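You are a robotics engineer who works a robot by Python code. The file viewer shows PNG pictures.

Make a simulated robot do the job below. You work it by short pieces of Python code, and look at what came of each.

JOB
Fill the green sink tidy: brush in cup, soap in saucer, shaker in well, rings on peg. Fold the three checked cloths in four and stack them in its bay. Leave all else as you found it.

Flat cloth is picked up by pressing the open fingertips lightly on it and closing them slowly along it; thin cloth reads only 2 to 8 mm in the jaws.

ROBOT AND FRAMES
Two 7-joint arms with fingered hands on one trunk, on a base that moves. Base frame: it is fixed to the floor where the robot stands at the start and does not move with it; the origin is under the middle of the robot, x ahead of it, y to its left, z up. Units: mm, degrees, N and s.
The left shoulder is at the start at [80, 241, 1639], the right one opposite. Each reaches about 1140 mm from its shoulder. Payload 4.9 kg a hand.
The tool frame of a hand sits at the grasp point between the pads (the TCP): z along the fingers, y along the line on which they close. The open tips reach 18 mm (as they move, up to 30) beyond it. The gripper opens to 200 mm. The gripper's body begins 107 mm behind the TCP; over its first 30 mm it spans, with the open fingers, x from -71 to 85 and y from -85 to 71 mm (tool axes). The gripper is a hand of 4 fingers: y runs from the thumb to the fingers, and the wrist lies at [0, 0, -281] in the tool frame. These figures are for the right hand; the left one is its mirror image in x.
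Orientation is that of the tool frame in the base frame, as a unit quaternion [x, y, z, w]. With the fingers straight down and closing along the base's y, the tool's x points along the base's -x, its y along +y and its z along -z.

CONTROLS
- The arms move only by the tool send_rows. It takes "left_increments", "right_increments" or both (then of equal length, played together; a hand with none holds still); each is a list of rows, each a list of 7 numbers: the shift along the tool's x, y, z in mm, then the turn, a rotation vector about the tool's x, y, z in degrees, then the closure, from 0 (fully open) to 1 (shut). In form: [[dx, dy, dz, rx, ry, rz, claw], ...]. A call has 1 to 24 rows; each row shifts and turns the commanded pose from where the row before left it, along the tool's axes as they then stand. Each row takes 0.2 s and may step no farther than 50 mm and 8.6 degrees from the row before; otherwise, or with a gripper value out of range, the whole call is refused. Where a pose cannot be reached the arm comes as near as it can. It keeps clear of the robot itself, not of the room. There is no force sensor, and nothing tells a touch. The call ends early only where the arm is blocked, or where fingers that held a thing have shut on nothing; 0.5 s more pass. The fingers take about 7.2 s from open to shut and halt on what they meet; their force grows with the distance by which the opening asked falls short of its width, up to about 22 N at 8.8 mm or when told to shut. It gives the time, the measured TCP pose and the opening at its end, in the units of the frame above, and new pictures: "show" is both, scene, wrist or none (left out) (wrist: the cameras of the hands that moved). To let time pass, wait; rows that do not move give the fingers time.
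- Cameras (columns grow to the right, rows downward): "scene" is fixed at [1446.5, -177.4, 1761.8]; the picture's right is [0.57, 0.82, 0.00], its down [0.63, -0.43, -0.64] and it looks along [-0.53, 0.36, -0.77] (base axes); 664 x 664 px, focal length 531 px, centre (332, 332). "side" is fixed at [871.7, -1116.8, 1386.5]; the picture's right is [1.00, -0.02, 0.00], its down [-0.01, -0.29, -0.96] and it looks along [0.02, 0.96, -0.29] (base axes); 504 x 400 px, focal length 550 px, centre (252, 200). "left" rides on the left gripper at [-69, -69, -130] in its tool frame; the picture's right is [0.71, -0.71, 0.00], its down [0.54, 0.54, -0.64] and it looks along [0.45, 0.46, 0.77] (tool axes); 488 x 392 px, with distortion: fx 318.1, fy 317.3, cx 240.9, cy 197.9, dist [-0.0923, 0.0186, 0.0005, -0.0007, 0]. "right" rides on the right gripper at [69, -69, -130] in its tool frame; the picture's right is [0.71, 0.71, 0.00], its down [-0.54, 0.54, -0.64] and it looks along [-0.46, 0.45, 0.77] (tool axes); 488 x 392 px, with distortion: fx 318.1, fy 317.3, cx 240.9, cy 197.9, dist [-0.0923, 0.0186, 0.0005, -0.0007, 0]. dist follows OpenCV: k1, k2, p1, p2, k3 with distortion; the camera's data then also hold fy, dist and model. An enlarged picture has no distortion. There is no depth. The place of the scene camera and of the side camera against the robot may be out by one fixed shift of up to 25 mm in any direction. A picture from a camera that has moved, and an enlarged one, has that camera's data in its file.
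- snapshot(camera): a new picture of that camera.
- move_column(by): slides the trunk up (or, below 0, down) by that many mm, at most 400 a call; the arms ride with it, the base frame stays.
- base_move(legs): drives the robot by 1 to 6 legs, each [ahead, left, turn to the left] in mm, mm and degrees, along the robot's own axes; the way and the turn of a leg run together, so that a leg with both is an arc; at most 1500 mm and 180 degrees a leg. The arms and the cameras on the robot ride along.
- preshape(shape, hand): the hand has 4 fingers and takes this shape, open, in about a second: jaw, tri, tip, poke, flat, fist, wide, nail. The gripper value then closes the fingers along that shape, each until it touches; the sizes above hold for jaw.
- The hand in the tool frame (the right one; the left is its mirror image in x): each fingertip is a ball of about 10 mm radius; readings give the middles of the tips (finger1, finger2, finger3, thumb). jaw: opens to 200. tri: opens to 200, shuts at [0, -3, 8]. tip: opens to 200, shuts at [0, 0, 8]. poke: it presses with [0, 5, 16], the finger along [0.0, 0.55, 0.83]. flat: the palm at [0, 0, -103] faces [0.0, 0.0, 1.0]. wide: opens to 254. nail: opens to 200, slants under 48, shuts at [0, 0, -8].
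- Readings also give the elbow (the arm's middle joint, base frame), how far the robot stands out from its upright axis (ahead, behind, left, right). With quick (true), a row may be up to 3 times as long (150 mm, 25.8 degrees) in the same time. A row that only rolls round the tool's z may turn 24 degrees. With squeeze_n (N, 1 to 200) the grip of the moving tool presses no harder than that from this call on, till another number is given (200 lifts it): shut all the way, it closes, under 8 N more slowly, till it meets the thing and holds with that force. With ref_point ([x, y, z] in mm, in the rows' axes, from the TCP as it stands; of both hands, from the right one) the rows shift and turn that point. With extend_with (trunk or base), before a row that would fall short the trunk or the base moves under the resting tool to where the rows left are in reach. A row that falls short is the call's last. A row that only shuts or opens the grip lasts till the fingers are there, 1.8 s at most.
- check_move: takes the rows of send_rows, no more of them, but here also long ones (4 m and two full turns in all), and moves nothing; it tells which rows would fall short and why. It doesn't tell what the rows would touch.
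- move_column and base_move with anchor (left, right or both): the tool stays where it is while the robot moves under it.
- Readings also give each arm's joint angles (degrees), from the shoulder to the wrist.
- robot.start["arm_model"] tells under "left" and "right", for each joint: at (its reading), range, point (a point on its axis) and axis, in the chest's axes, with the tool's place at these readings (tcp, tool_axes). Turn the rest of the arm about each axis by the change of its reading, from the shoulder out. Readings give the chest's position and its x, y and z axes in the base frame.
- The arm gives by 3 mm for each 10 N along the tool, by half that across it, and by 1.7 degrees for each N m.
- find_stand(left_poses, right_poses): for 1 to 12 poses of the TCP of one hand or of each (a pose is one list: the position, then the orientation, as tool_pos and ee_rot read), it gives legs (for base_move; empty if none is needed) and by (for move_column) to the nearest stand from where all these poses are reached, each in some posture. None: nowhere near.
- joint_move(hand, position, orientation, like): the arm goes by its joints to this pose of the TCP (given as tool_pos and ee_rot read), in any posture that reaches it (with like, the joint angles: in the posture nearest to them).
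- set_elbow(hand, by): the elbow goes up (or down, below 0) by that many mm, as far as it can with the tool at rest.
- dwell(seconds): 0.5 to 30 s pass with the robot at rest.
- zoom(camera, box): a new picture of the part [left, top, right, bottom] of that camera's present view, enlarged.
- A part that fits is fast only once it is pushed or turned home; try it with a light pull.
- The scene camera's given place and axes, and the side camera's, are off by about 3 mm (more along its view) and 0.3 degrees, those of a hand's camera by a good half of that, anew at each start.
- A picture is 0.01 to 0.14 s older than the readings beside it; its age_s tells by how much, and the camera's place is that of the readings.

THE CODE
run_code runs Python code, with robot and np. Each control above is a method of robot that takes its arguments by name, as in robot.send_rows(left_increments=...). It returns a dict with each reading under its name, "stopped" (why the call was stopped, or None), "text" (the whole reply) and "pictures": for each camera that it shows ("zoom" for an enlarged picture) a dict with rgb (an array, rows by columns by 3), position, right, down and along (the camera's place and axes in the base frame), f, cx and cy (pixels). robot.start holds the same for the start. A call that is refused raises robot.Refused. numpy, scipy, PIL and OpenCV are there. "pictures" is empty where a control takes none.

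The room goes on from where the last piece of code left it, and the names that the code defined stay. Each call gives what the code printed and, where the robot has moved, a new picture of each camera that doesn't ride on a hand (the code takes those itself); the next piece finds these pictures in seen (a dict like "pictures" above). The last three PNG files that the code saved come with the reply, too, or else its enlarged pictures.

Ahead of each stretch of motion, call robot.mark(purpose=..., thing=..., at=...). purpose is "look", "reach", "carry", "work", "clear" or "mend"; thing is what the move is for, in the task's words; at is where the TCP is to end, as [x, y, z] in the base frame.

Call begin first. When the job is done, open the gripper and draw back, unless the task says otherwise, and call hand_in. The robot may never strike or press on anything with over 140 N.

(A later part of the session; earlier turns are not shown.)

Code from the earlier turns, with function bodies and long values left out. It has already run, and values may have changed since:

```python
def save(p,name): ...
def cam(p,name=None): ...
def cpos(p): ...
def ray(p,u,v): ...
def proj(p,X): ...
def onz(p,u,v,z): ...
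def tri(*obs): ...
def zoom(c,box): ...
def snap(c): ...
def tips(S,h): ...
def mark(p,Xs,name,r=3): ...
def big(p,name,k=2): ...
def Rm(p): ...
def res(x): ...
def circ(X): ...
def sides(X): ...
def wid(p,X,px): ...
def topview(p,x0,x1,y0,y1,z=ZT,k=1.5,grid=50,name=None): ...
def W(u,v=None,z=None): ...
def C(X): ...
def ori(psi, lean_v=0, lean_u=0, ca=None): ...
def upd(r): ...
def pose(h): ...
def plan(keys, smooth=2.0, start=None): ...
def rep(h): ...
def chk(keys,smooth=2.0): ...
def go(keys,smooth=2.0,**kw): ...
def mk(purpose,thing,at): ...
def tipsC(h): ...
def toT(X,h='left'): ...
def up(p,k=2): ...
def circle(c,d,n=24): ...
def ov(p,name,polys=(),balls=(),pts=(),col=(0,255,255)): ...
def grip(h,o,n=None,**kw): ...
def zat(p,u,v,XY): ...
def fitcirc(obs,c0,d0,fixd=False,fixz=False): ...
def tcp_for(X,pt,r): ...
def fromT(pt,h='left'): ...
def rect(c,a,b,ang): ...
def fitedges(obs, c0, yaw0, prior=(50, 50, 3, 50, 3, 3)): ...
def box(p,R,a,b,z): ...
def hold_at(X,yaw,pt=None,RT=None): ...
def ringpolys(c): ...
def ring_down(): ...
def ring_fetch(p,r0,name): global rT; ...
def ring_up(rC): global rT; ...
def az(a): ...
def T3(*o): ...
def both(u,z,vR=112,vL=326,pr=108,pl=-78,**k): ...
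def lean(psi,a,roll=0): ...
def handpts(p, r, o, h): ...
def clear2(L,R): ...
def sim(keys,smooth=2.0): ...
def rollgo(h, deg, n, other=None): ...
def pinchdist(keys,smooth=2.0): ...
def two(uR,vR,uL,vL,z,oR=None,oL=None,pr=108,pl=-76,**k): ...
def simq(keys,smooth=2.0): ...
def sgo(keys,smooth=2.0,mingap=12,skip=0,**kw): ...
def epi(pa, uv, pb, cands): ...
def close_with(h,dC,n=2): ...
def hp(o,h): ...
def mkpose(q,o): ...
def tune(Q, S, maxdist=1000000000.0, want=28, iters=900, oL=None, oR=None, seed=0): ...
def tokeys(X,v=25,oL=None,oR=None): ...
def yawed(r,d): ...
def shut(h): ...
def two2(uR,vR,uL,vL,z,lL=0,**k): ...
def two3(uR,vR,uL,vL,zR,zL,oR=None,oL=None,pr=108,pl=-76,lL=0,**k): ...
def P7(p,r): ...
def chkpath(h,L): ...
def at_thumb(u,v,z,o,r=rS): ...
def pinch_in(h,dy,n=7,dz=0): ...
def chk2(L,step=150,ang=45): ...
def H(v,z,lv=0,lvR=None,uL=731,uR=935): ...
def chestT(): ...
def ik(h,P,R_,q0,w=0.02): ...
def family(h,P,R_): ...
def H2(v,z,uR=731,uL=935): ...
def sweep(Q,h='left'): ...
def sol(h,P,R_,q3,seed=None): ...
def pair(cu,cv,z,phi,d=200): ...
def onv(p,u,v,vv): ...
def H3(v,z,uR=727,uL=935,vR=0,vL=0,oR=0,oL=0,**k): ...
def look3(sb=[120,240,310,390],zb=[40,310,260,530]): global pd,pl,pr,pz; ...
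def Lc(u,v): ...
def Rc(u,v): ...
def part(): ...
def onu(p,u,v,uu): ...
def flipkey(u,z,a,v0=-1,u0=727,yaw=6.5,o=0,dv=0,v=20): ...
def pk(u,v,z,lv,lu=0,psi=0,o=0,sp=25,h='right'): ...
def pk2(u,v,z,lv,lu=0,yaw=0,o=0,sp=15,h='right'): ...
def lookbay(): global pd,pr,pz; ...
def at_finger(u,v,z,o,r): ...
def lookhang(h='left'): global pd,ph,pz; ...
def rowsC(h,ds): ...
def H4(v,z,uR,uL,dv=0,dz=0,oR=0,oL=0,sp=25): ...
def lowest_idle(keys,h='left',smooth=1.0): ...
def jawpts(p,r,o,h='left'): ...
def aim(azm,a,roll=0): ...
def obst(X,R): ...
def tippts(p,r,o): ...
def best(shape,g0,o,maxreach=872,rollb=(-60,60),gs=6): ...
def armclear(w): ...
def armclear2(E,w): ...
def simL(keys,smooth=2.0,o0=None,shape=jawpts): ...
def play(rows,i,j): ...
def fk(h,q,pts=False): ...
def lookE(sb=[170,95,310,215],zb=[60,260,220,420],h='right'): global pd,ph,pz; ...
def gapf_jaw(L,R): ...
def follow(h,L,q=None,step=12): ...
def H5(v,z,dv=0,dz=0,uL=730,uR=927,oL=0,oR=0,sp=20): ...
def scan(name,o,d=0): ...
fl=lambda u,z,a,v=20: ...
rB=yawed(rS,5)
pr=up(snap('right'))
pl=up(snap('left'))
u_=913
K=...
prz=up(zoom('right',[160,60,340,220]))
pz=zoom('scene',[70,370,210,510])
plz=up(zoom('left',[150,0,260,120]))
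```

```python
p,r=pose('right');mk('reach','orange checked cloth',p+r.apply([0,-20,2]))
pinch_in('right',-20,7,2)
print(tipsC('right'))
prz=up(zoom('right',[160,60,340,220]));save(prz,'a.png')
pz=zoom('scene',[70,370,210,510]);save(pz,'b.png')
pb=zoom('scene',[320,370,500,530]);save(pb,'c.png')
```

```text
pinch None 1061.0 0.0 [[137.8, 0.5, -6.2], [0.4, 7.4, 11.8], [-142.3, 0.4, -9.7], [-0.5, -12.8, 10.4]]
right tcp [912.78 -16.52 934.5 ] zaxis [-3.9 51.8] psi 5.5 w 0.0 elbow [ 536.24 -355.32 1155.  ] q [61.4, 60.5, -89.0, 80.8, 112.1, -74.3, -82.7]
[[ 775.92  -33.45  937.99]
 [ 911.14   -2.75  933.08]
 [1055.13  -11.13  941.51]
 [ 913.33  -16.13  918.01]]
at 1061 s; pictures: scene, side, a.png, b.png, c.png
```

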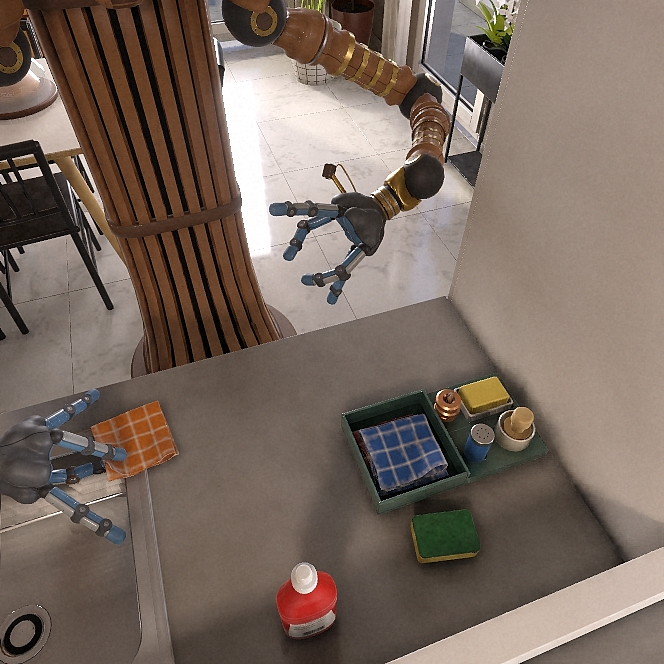

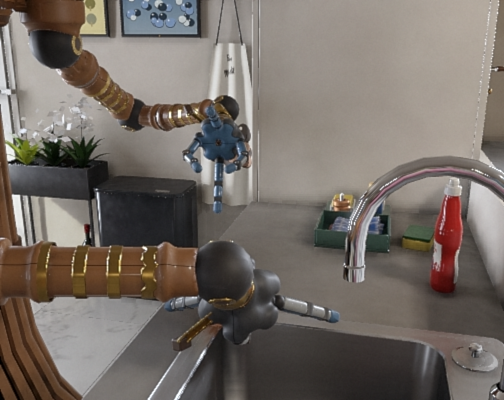

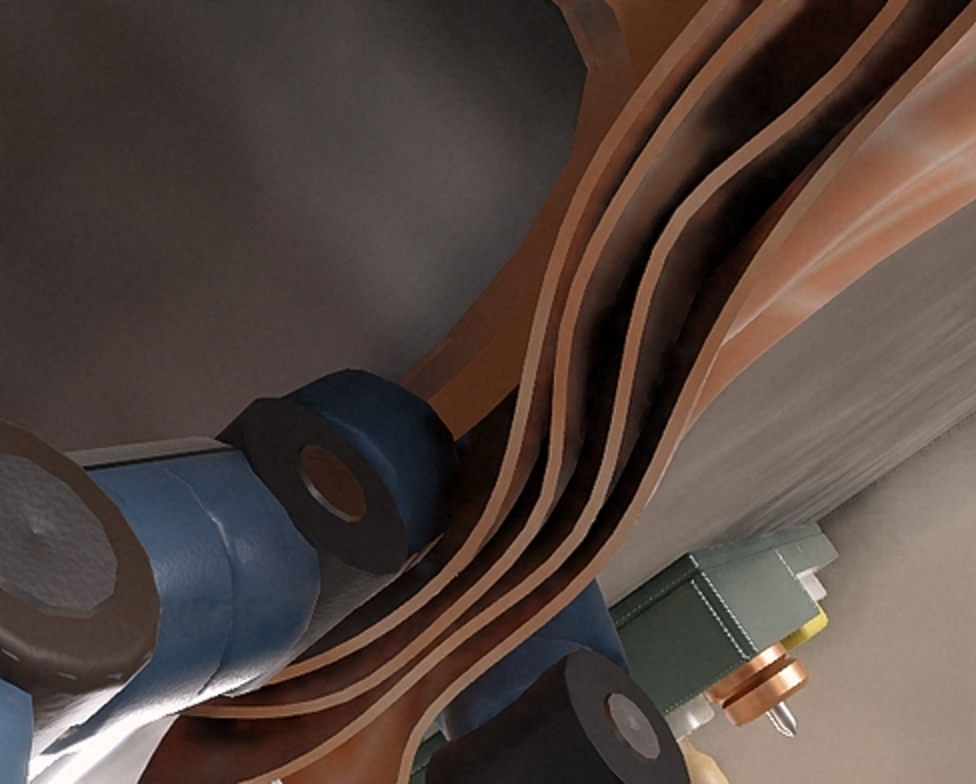

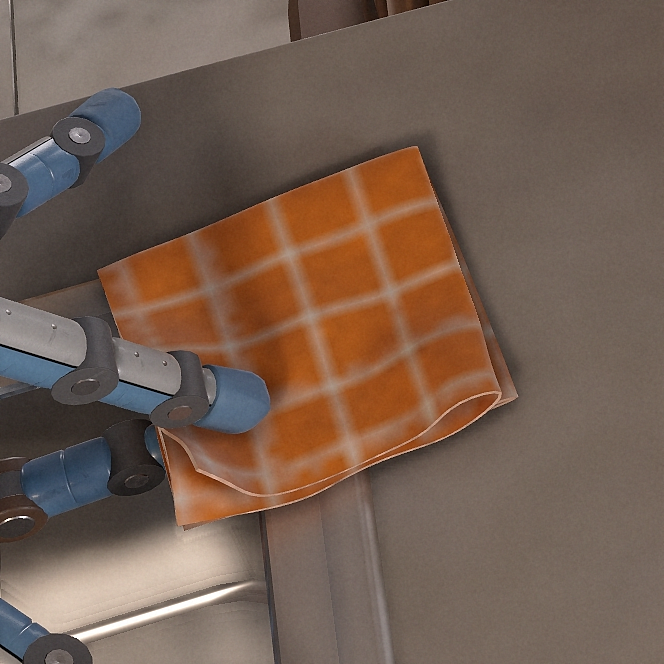

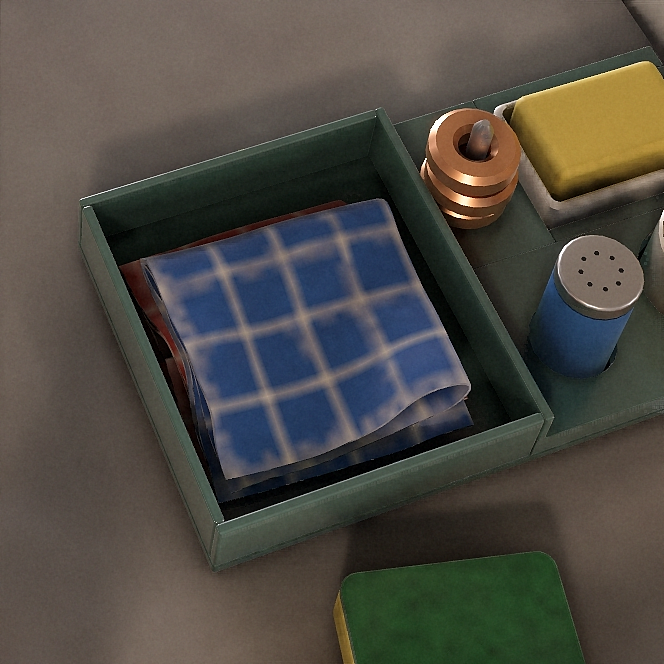

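```python
K=[pk2(912,10,968,48,0,4,sp=20),pk2(915,46,1012,40,1,3,sp=25),pk2(926,110,1058,34,3,1,sp=25),
   pk2(982,280,1098,32,6,0,sp=25),pk2(1056,425,1106,33,8,0,sp=25),pk2(1071,472,1100,33,8,1,sp=15)]
o=simq(K);print(np.round(o.T))
chk2(K)
```

```text
[[ 406.  397.  384.  367.  348.  330.  308.  286.  264.  242.  221.  201.
   182.  164.  149.  136.  129.  124.  120.  117.  116.  120.  126.  131.
   136.  141.  143.]
 [ 948.  948.  948.  948.  948.  948.  948.  948.  948.  948.  948.  948.
   948.  948.  948.  948.  948.  948.  948.  948.  948.  948.  948.  948.
   948.  948.  948.]
 [ 899.  914.  935.  958.  981. 1002. 1018. 1033. 1044. 1051. 1056. 1060.
  1065. 1070. 1074. 1078. 1080. 1081. 1082. 1082. 1083. 1083. 1083. 1081.
  1080. 1078. 1078.]]
[1, 2, 3, 5, 7, 8] every row is in reach
at 1061 s; pictures: scene, side
```

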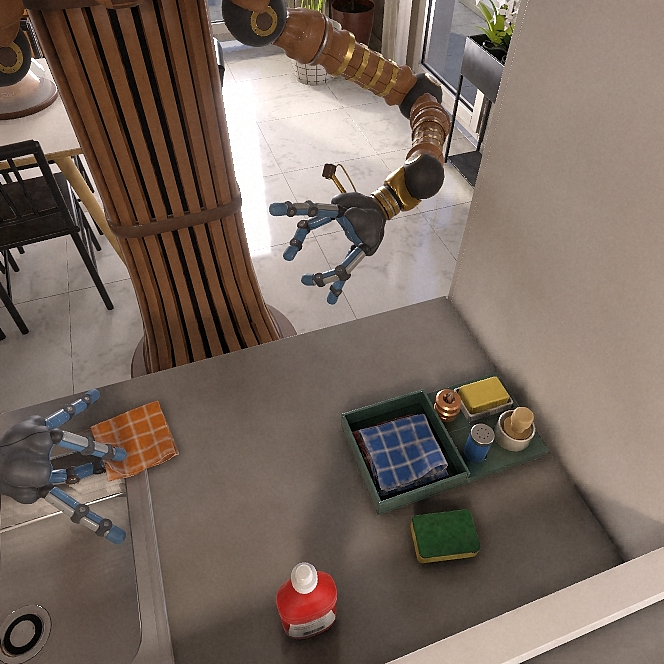

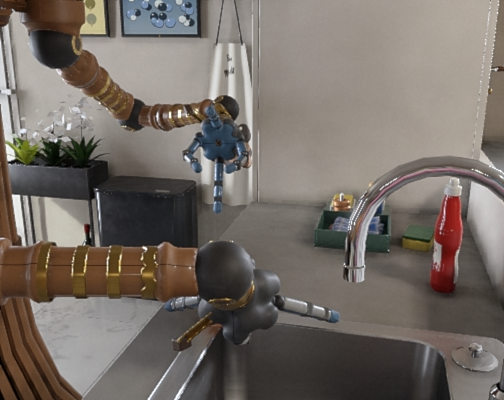

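```python
mk('carry','orange checked cloth',K[-1]['right'][0])
sgo(K)
print(tipsC('right'))
pr=up(snap('right'));save(pr,'c.png')
pz=zoom('scene',[300,330,520,550]);save(pz,'b.png');pd=up(zoom('side',[285,130,415,260]));save(pd,'a.png')
```

```text
gap [406, 397, 384, 367, 348, 330, 308, 286, 264, 242, 221, 201, 182, 164, 149, 136, 129, 124, 120, 117, 116, 120, 126, 131, 136, 141, 143] lowest [948. 899.]
rows 27 t 1068.1
right tcp [1069.94  466.41 1106.9 ] zaxis [ 6.9 33. ] psi 3.7 w 0.0 elbow [ 746.37   15.71 1334.  ] q [0.0, 84.0, -82.5, 50.3, 96.5, -61.7, -43.2]
[[ 956.65  472.   1087.07]
 [1071.    478.25 1102.16]
 [1185.56  467.41 1116.21]
 [1072.38  461.33 1091.39]]
at 1068 s; pictures: scene, side, c.png, b.png, a.png
```

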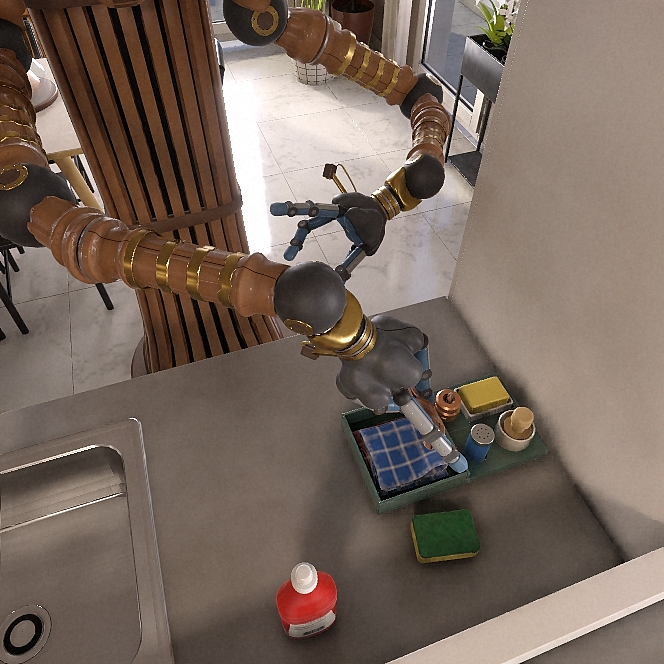

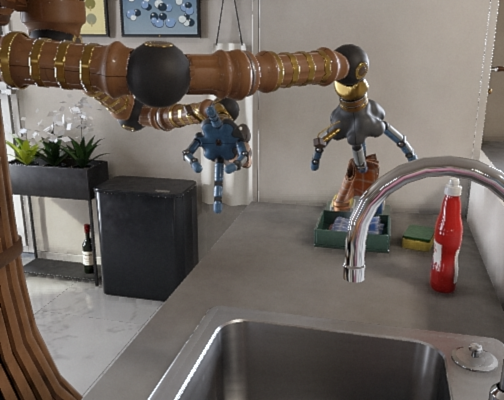

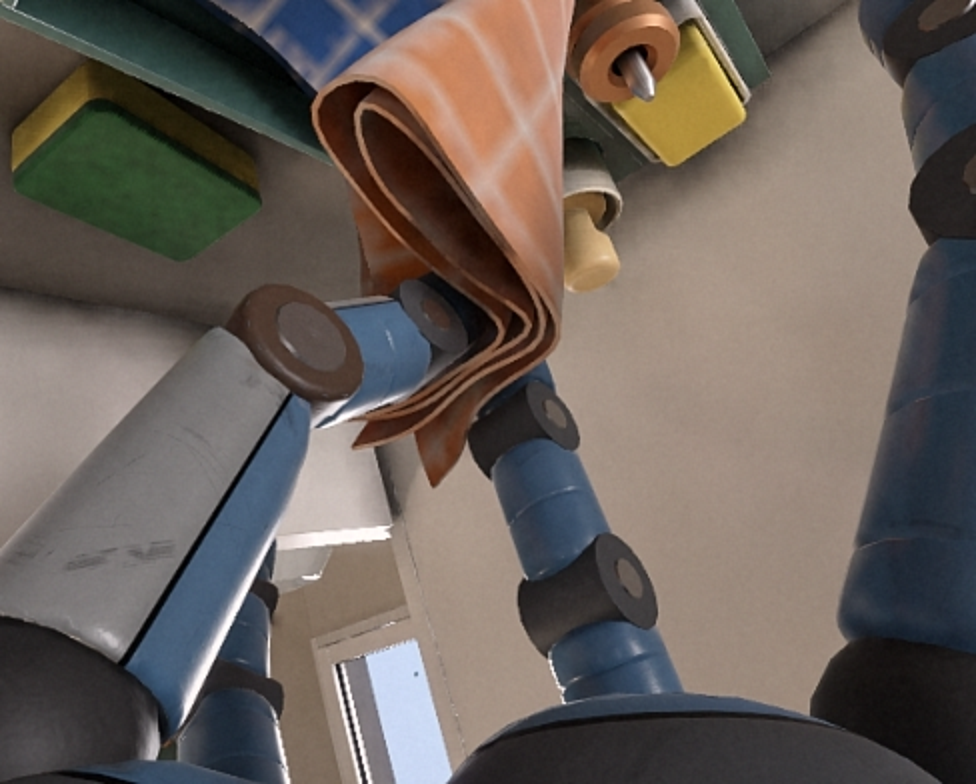

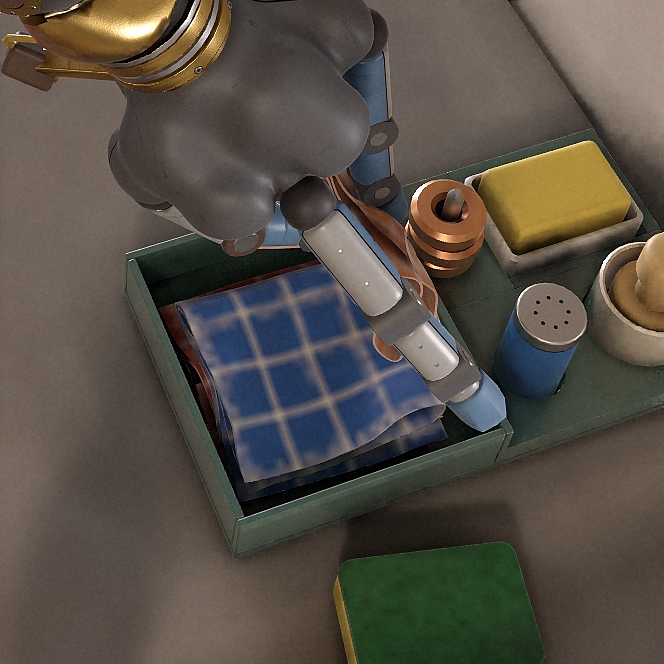

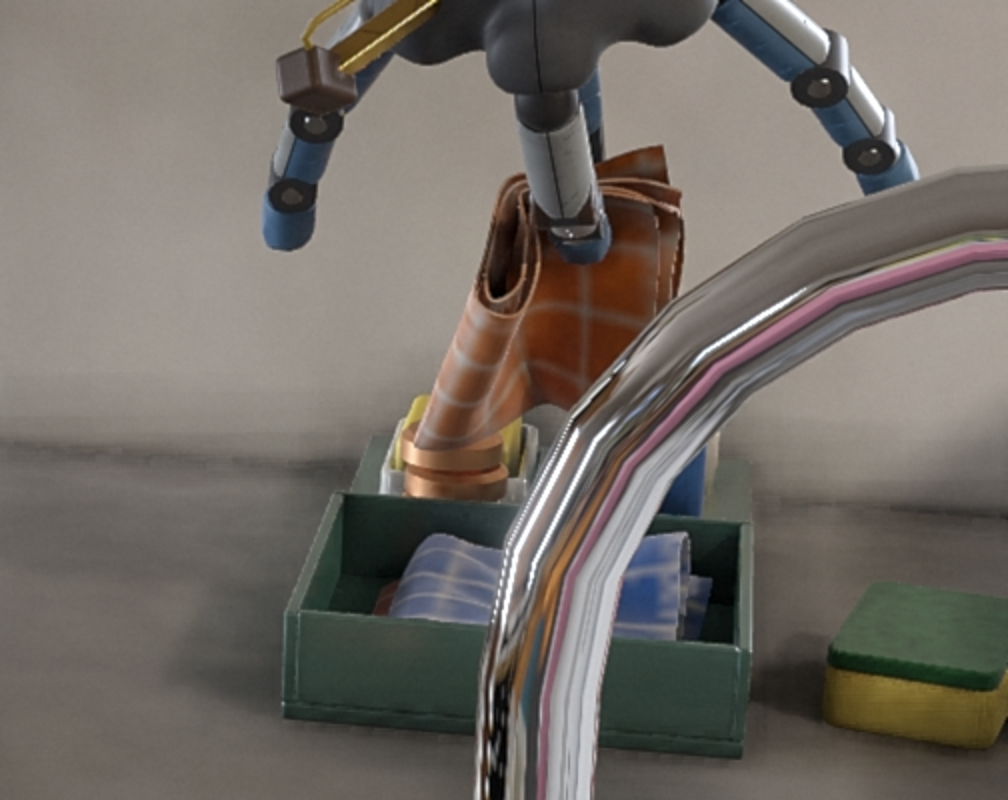

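```python
print('near open');T3((pd,497,314),(pr,328,86))
pl=up(snap('left'));save(pl,'a.png')
for q in [(415,445),(480,425),(545,405),(590,412)]:
    print(q,[np.round(onv(pd,*q,v_)) for v_ in (460,480,500,520)])
pz2=zoom('scene',[390,370,470,460]);save(pz2,'b.png')
pd2=up(zoom('side',[330,145,400,215]));save(pd2,'c.png')
```

```text
near open
[1043.93  404.54 1072.76] [0.6, 0.6]
(415, 445) [array([1011.,  460., 1002.]), array([1009.,  480.,  996.]), array([1007.,  500.,  990.]), array([1006.,  520.,  984.])]
(480, 425) [array([1036.,  460., 1012.]), array([1035.,  480., 1006.]), array([1033.,  500., 1001.]), array([1032.,  520.,  995.])]
(545, 405) [array([1061.,  460., 1022.]), array([1060.,  480., 1017.]), array([1059.,  500., 1011.]), array([1058.,  520., 1005.])]
(590, 412) [array([1078.,  460., 1021.]), array([1078.,  480., 1015.]), array([1077.,  500., 1010.]), array([1076.,  520., 1004.])]
at 1068 s; pictures: a.png, b.png, c.png
```

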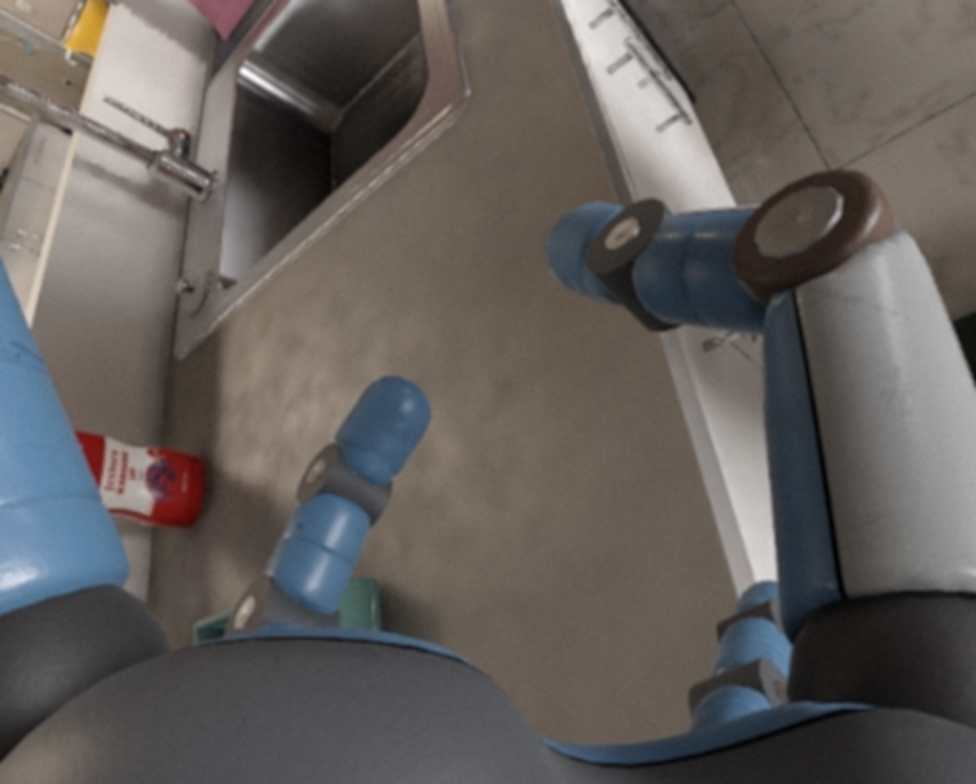

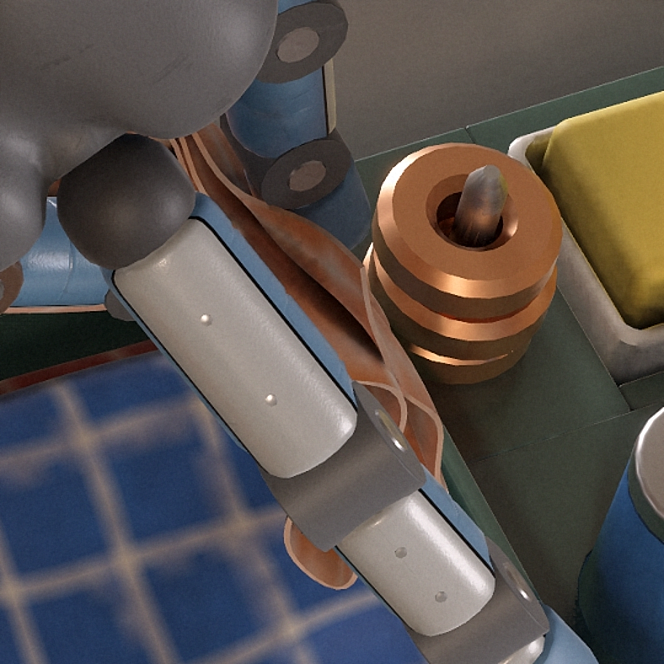

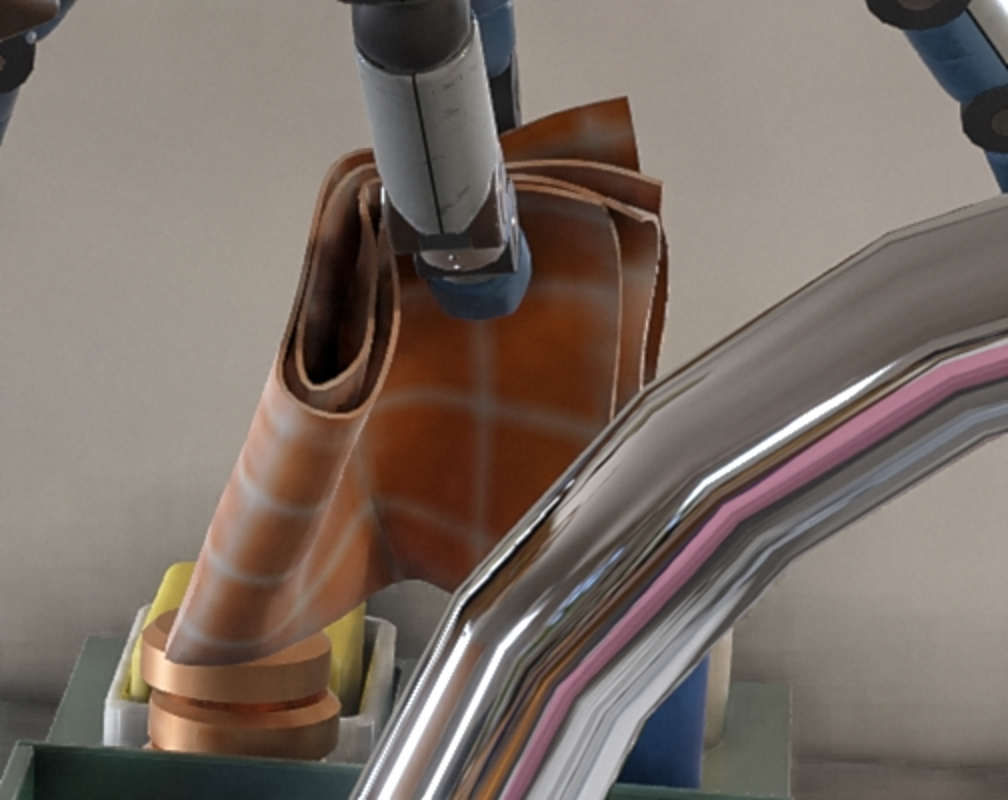

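```python
K=[pk2(1070,490,1080,33,6,1),pk2(1070,498,1048,32,4,1),pk2(1073,478,1037,34,3,1,sp=12)]
print(np.round(simq(K).T))
mk('carry','orange checked cloth',K[-1]['right'][0])
sgo(K,smooth=1.5)
print(tipsC('right'))
pr=up(snap('right'));save(pr,'c.png')
pz=zoom('scene',[320,350,500,530]);save(pz,'b.png');pd=up(zoom('side',[300,160,400,260]));save(pd,'a.png')
```

```text
[[ 144.  145.  148.  152.  155.  157.  157.  158.]
 [ 948.  948.  948.  948.  948.  948.  948.  948.]
 [1074. 1067. 1058. 1046. 1035. 1029. 1025. 1024.]]
gap [144, 146, 148, 152, 155, 157, 157, 158] lowest [ 948. 1024.]
rows 8 t 1070.5
right tcp [1073.06  472.94 1046.  ] zaxis [ 2.5 33.6] psi 1.8 w 0.0 elbow [ 735.69   59.43 1307.  ] q [-5.8, 80.4, -81.1, 37.0, 101.3, -63.1, -52.8]
[[ 958.46  476.59 1035.35]
 [1073.53  484.83 1041.3 ]
 [1189.01  476.01 1046.04]
 [1074.34  468.02 1030.3 ]]
at 1071 s; pictures: scene, side, c.png, b.png, a.png
```

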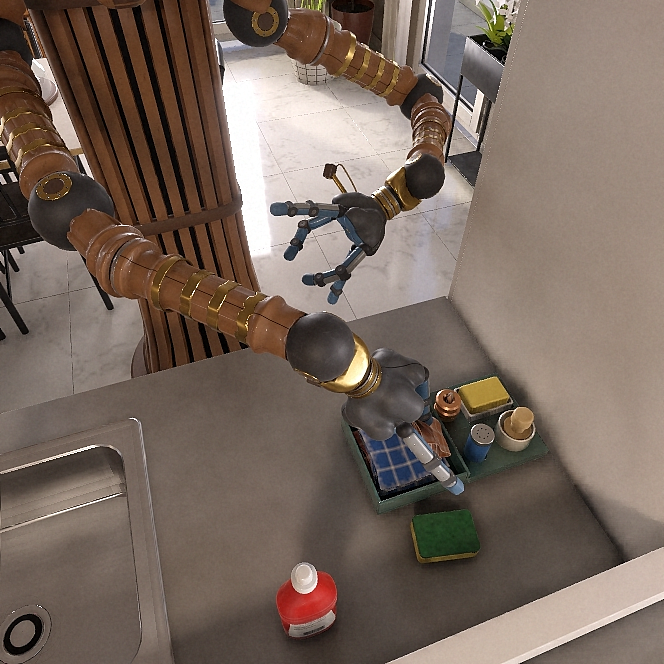

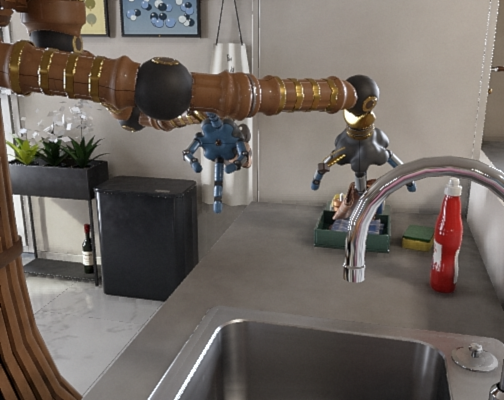

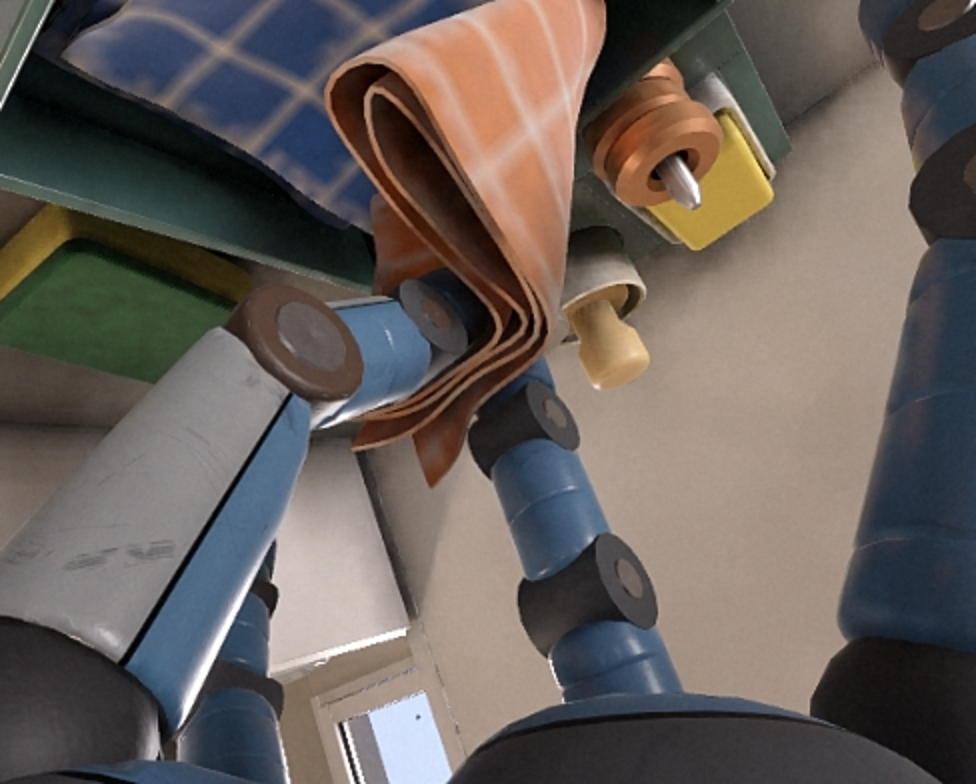

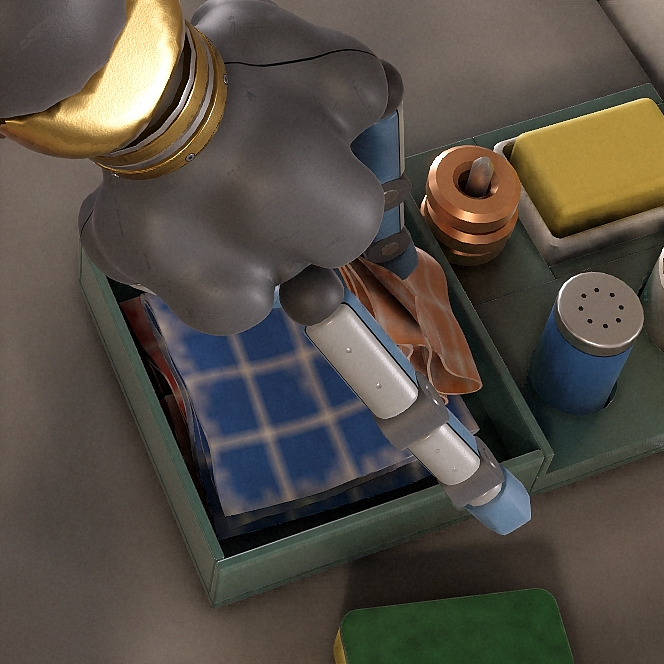

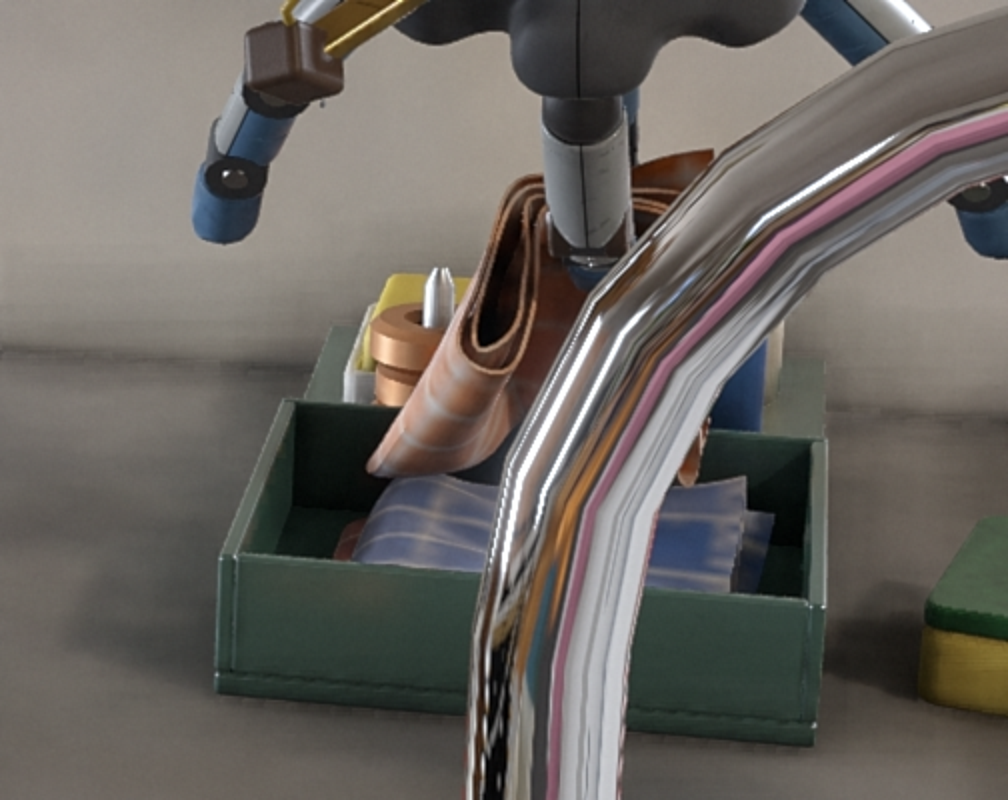

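```python
print('near open');T3((pd,487,372),(pr,340,68))
print([np.round(onv(pd,368,465,v_)) for v_ in (500,510,520)]);T3((pd,688,484),(pz,470,394))
def pk3(u,v,z,lv,lu=0,yaw=0,roll=0,o=0,sp=12):
    r=yawed(ori(roll,lv,lu),yaw);return {'right':(W(u,v,z)-r.apply([0,0,11]),r,o),'v':sp,'w':4}
K=[pk3(1079,455,1021,40,2,1,-6),pk3(1083,443,1006,44,1,1,-10)]
for k in K:
    p,r,_=k['right'];print(np.round(C(p+r.apply([[-115,0,6],[115,0,6],[69,-69,-130],[0,-62,-42]]))))
chk2(K)
```

```text
near open
[1044.22  413.99 1007.82] [0.2, 0.2]
[array([1003.,  500.,  947.]), array([1002.,  510.,  944.]), array([1001.,  520.,  941.])]
[1102.47  524.93  941.63] [0.4, 0.4]
[[1194.  443. 1021.]
 [ 964.  460. 1029.]
 [1002.  317. 1087.]
 [1073.  374. 1022.]]
[[1197.  426.  998.]
 [ 969.  453. 1022.]
 [1004.  304. 1067.]
 [1073.  362. 1002.]]
[1, 2] every row is in reach
at 1071 s; pictures: scene, side
```

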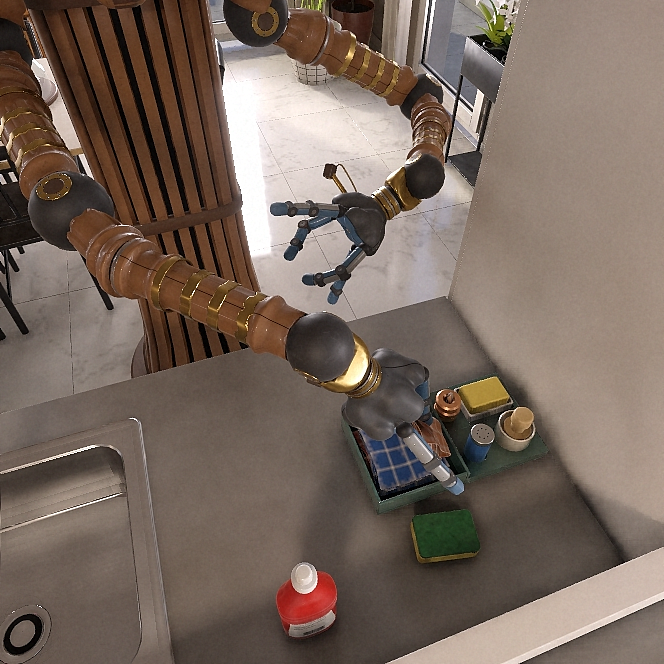

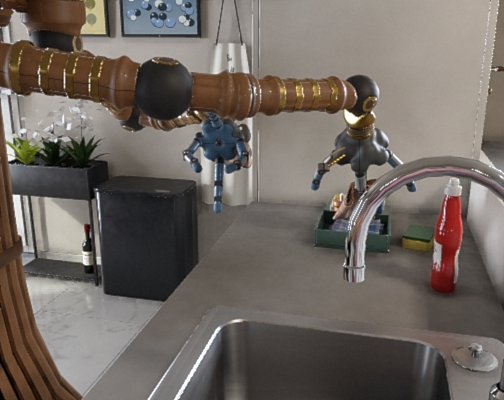

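```python
mk('carry','orange checked cloth',K[-1]['right'][0])
sgo(K,smooth=1.0)
print(tipsC('right'))
pr=up(snap('right'));save(pr,'c.png')
pz=zoom('scene',[320,350,500,530]);save(pz,'b.png');pd=up(zoom('side',[300,160,400,260]));save(pd,'a.png')
```

```text
gap [159, 161, 163, 166, 170, 171] lowest [948. 984.]
rows 6 t 1072.2
right tcp [1083.09  434.32 1014.6 ] zaxis [-0.  44.5] psi -12.4 w 0.0 elbow [ 732.77   16.21 1259.  ] q [-0.3, 73.6, -74.2, 37.2, 106.6, -61.5, -54.8]
[[ 969.5   451.27 1022.97]
 [1084.42  446.8  1012.14]
 [1197.43  425.91  996.94]
 [1081.6   432.53  998.27]]
at 1072 s; pictures: scene, side, c.png, b.png, a.png
```

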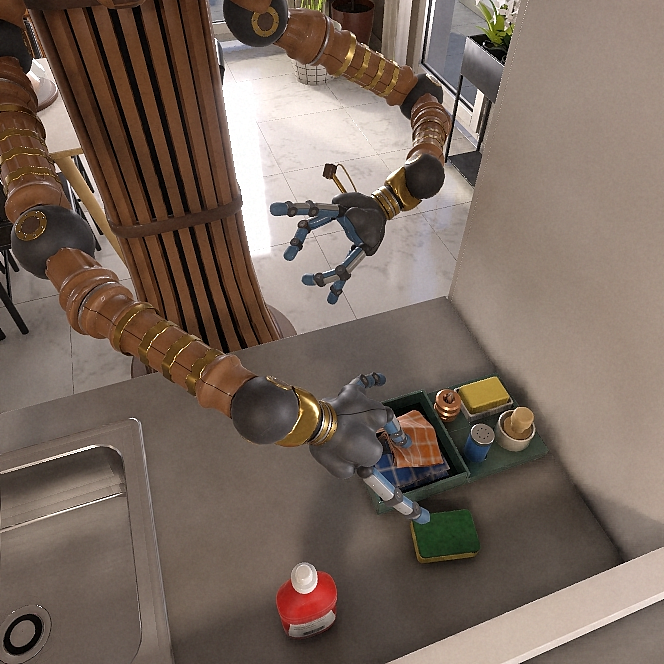

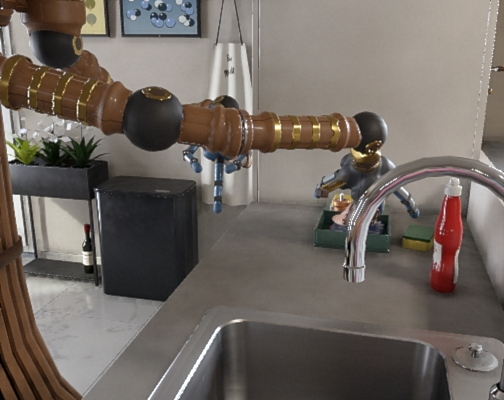

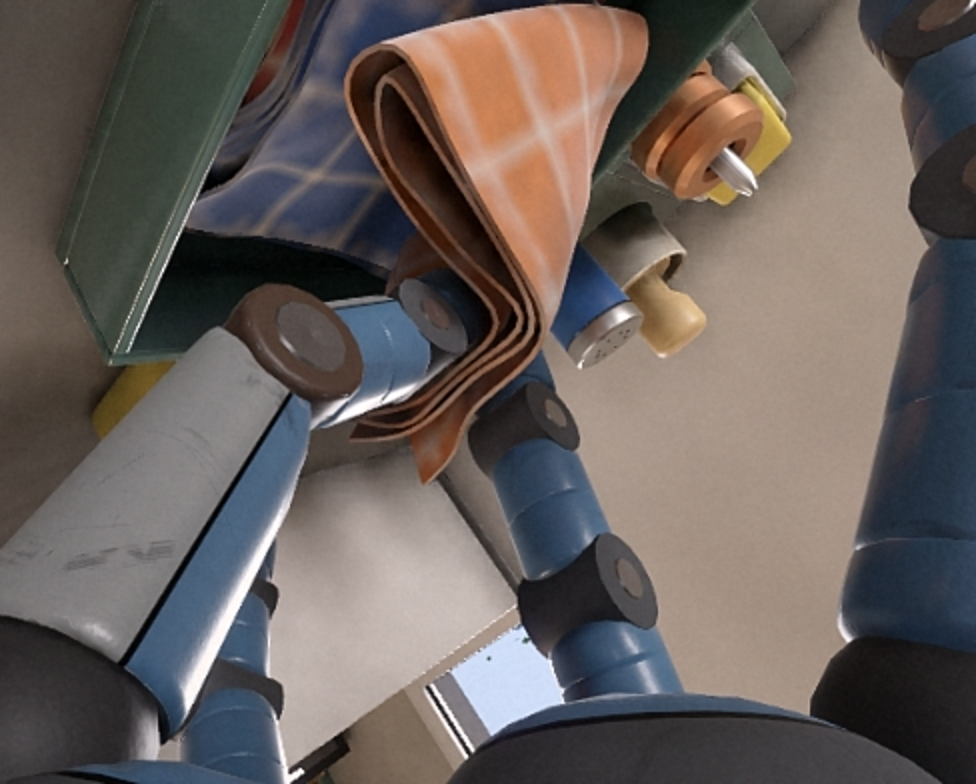

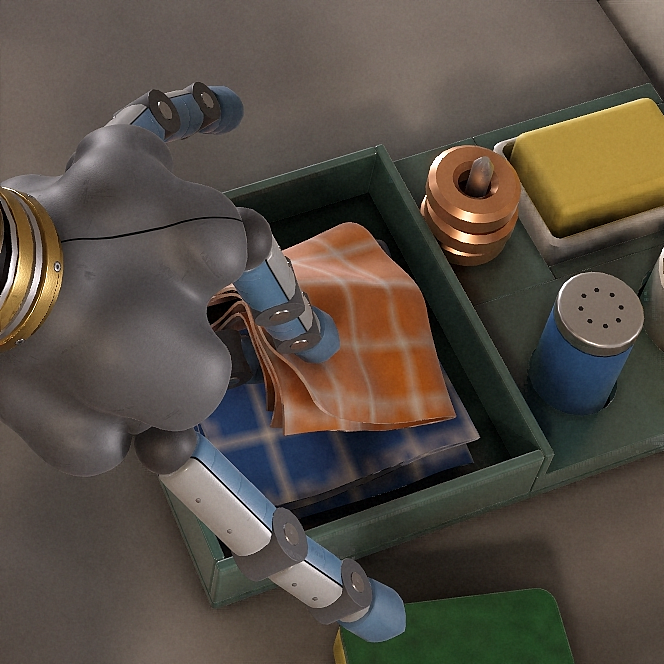

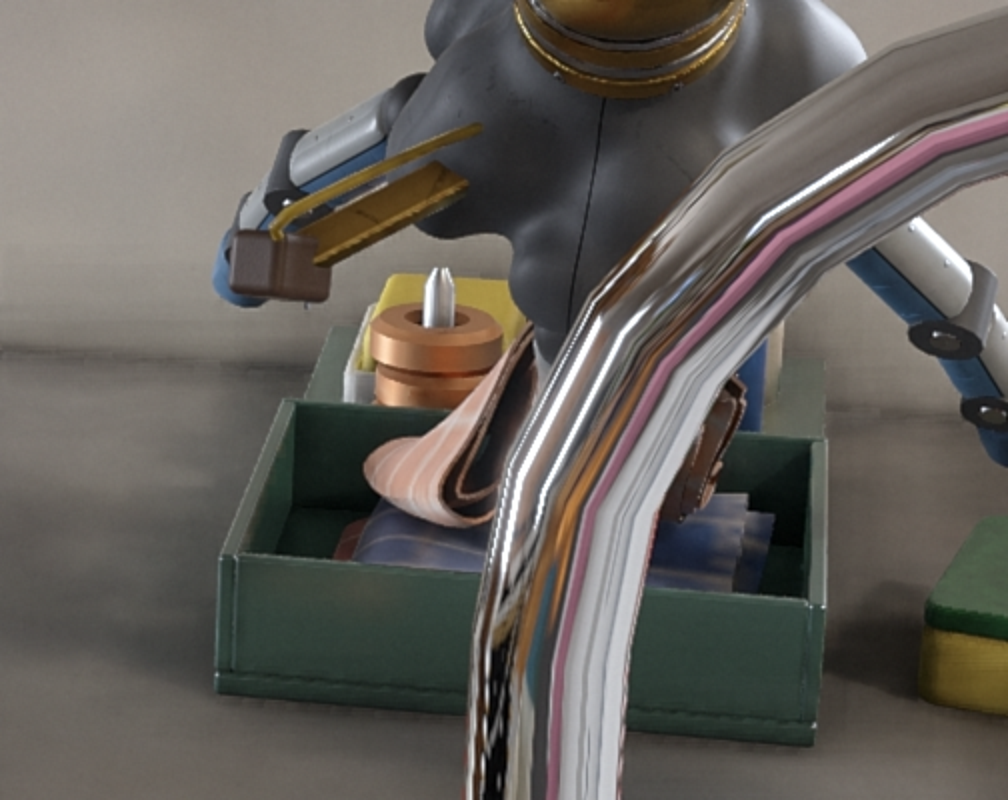

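```python
print('near open');T3((pd,462,524),(pr,355,62))
print('centre');T3((pd,366,464),(pr,645,25),(pz,356,223))
print('far left',np.round(C(onz(pz,455,417,950))),np.round(C(onz(pz,455,417,944))))
print('far open top');T3((pz,284,434),(pr,424,484))
print('blue far left',np.round(C(onz(pz,480,438,940))),'blue far right',np.round(C(onz(pz,228,514,940))))
```

```text
near open
[1041.22  393.28  967.19] [0.8, 0.8]
centre
[1001.76  513.89  943.06] [0.8, 0.4, 0.5]
far left [1113.  510.  950.] [1111.  512.  944.]
far open top
[1119.69  419.05 1025.39] [8.3, 8.3]
blue far left [1122.  520.  940.] blue far right [1118.  398.  940.]
at 1072 s; pictures: none, as the robot has not moved
```

```python
K=[pk3(1088,440,992,45,0,1,-13,sp=8),pk3(1092,438,977,39,0,1,-10,sp=8)]
for k in K:
    p,r,_=k['right'];print(np.round(C(p+r.apply([[-115,0,6],[115,0,6],[69,-69,-130],[0,-62,-42],[0,-13,10]]))).tolist())
mk('carry','orange checked cloth',K[-1]['right'][0])
sgo(K,smooth=1.0)
print(tipsC('right'))
pr=up(snap('right'));save(pr,'c.png')
pz=zoom('scene',[320,350,500,530]);save(pz,'b.png');pd=up(zoom('side',[300,160,400,260]));save(pd,'a.png')
```

```text
[[1200.0, 420.0, 977.0], [976.0, 453.0, 1014.0], [1008.0, 302.0, 1055.0], [1075.0, 360.0, 987.0], [1085.0, 430.0, 984.0]]
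[[1206.0, 421.0, 968.0], [979.0, 448.0, 993.0], [1014.0, 304.0, 1051.0], [1083.0, 357.0, 980.0], [1090.0, 427.0, 970.0]]
gap [173, 178, 183, 189, 192] lowest [948. 957.]
rows 5 t 1073.8
right tcp [1091.74  431.05  984.6 ] zaxis [-0.4 38.8] psi -11.8 w 0.0 elbow [ 724.01   75.98 1273.  ] q [-8.3, 75.4, -73.6, 21.9, 106.0, -65.1, -60.1]
[[ 978.21  448.72  992.36]
 [1092.56  442.48  980.18]
 [1205.9   420.95  966.75]
 [1090.09  427.66  968.54]]
at 1074 s; pictures: scene, side, c.png, b.png, a.png
```

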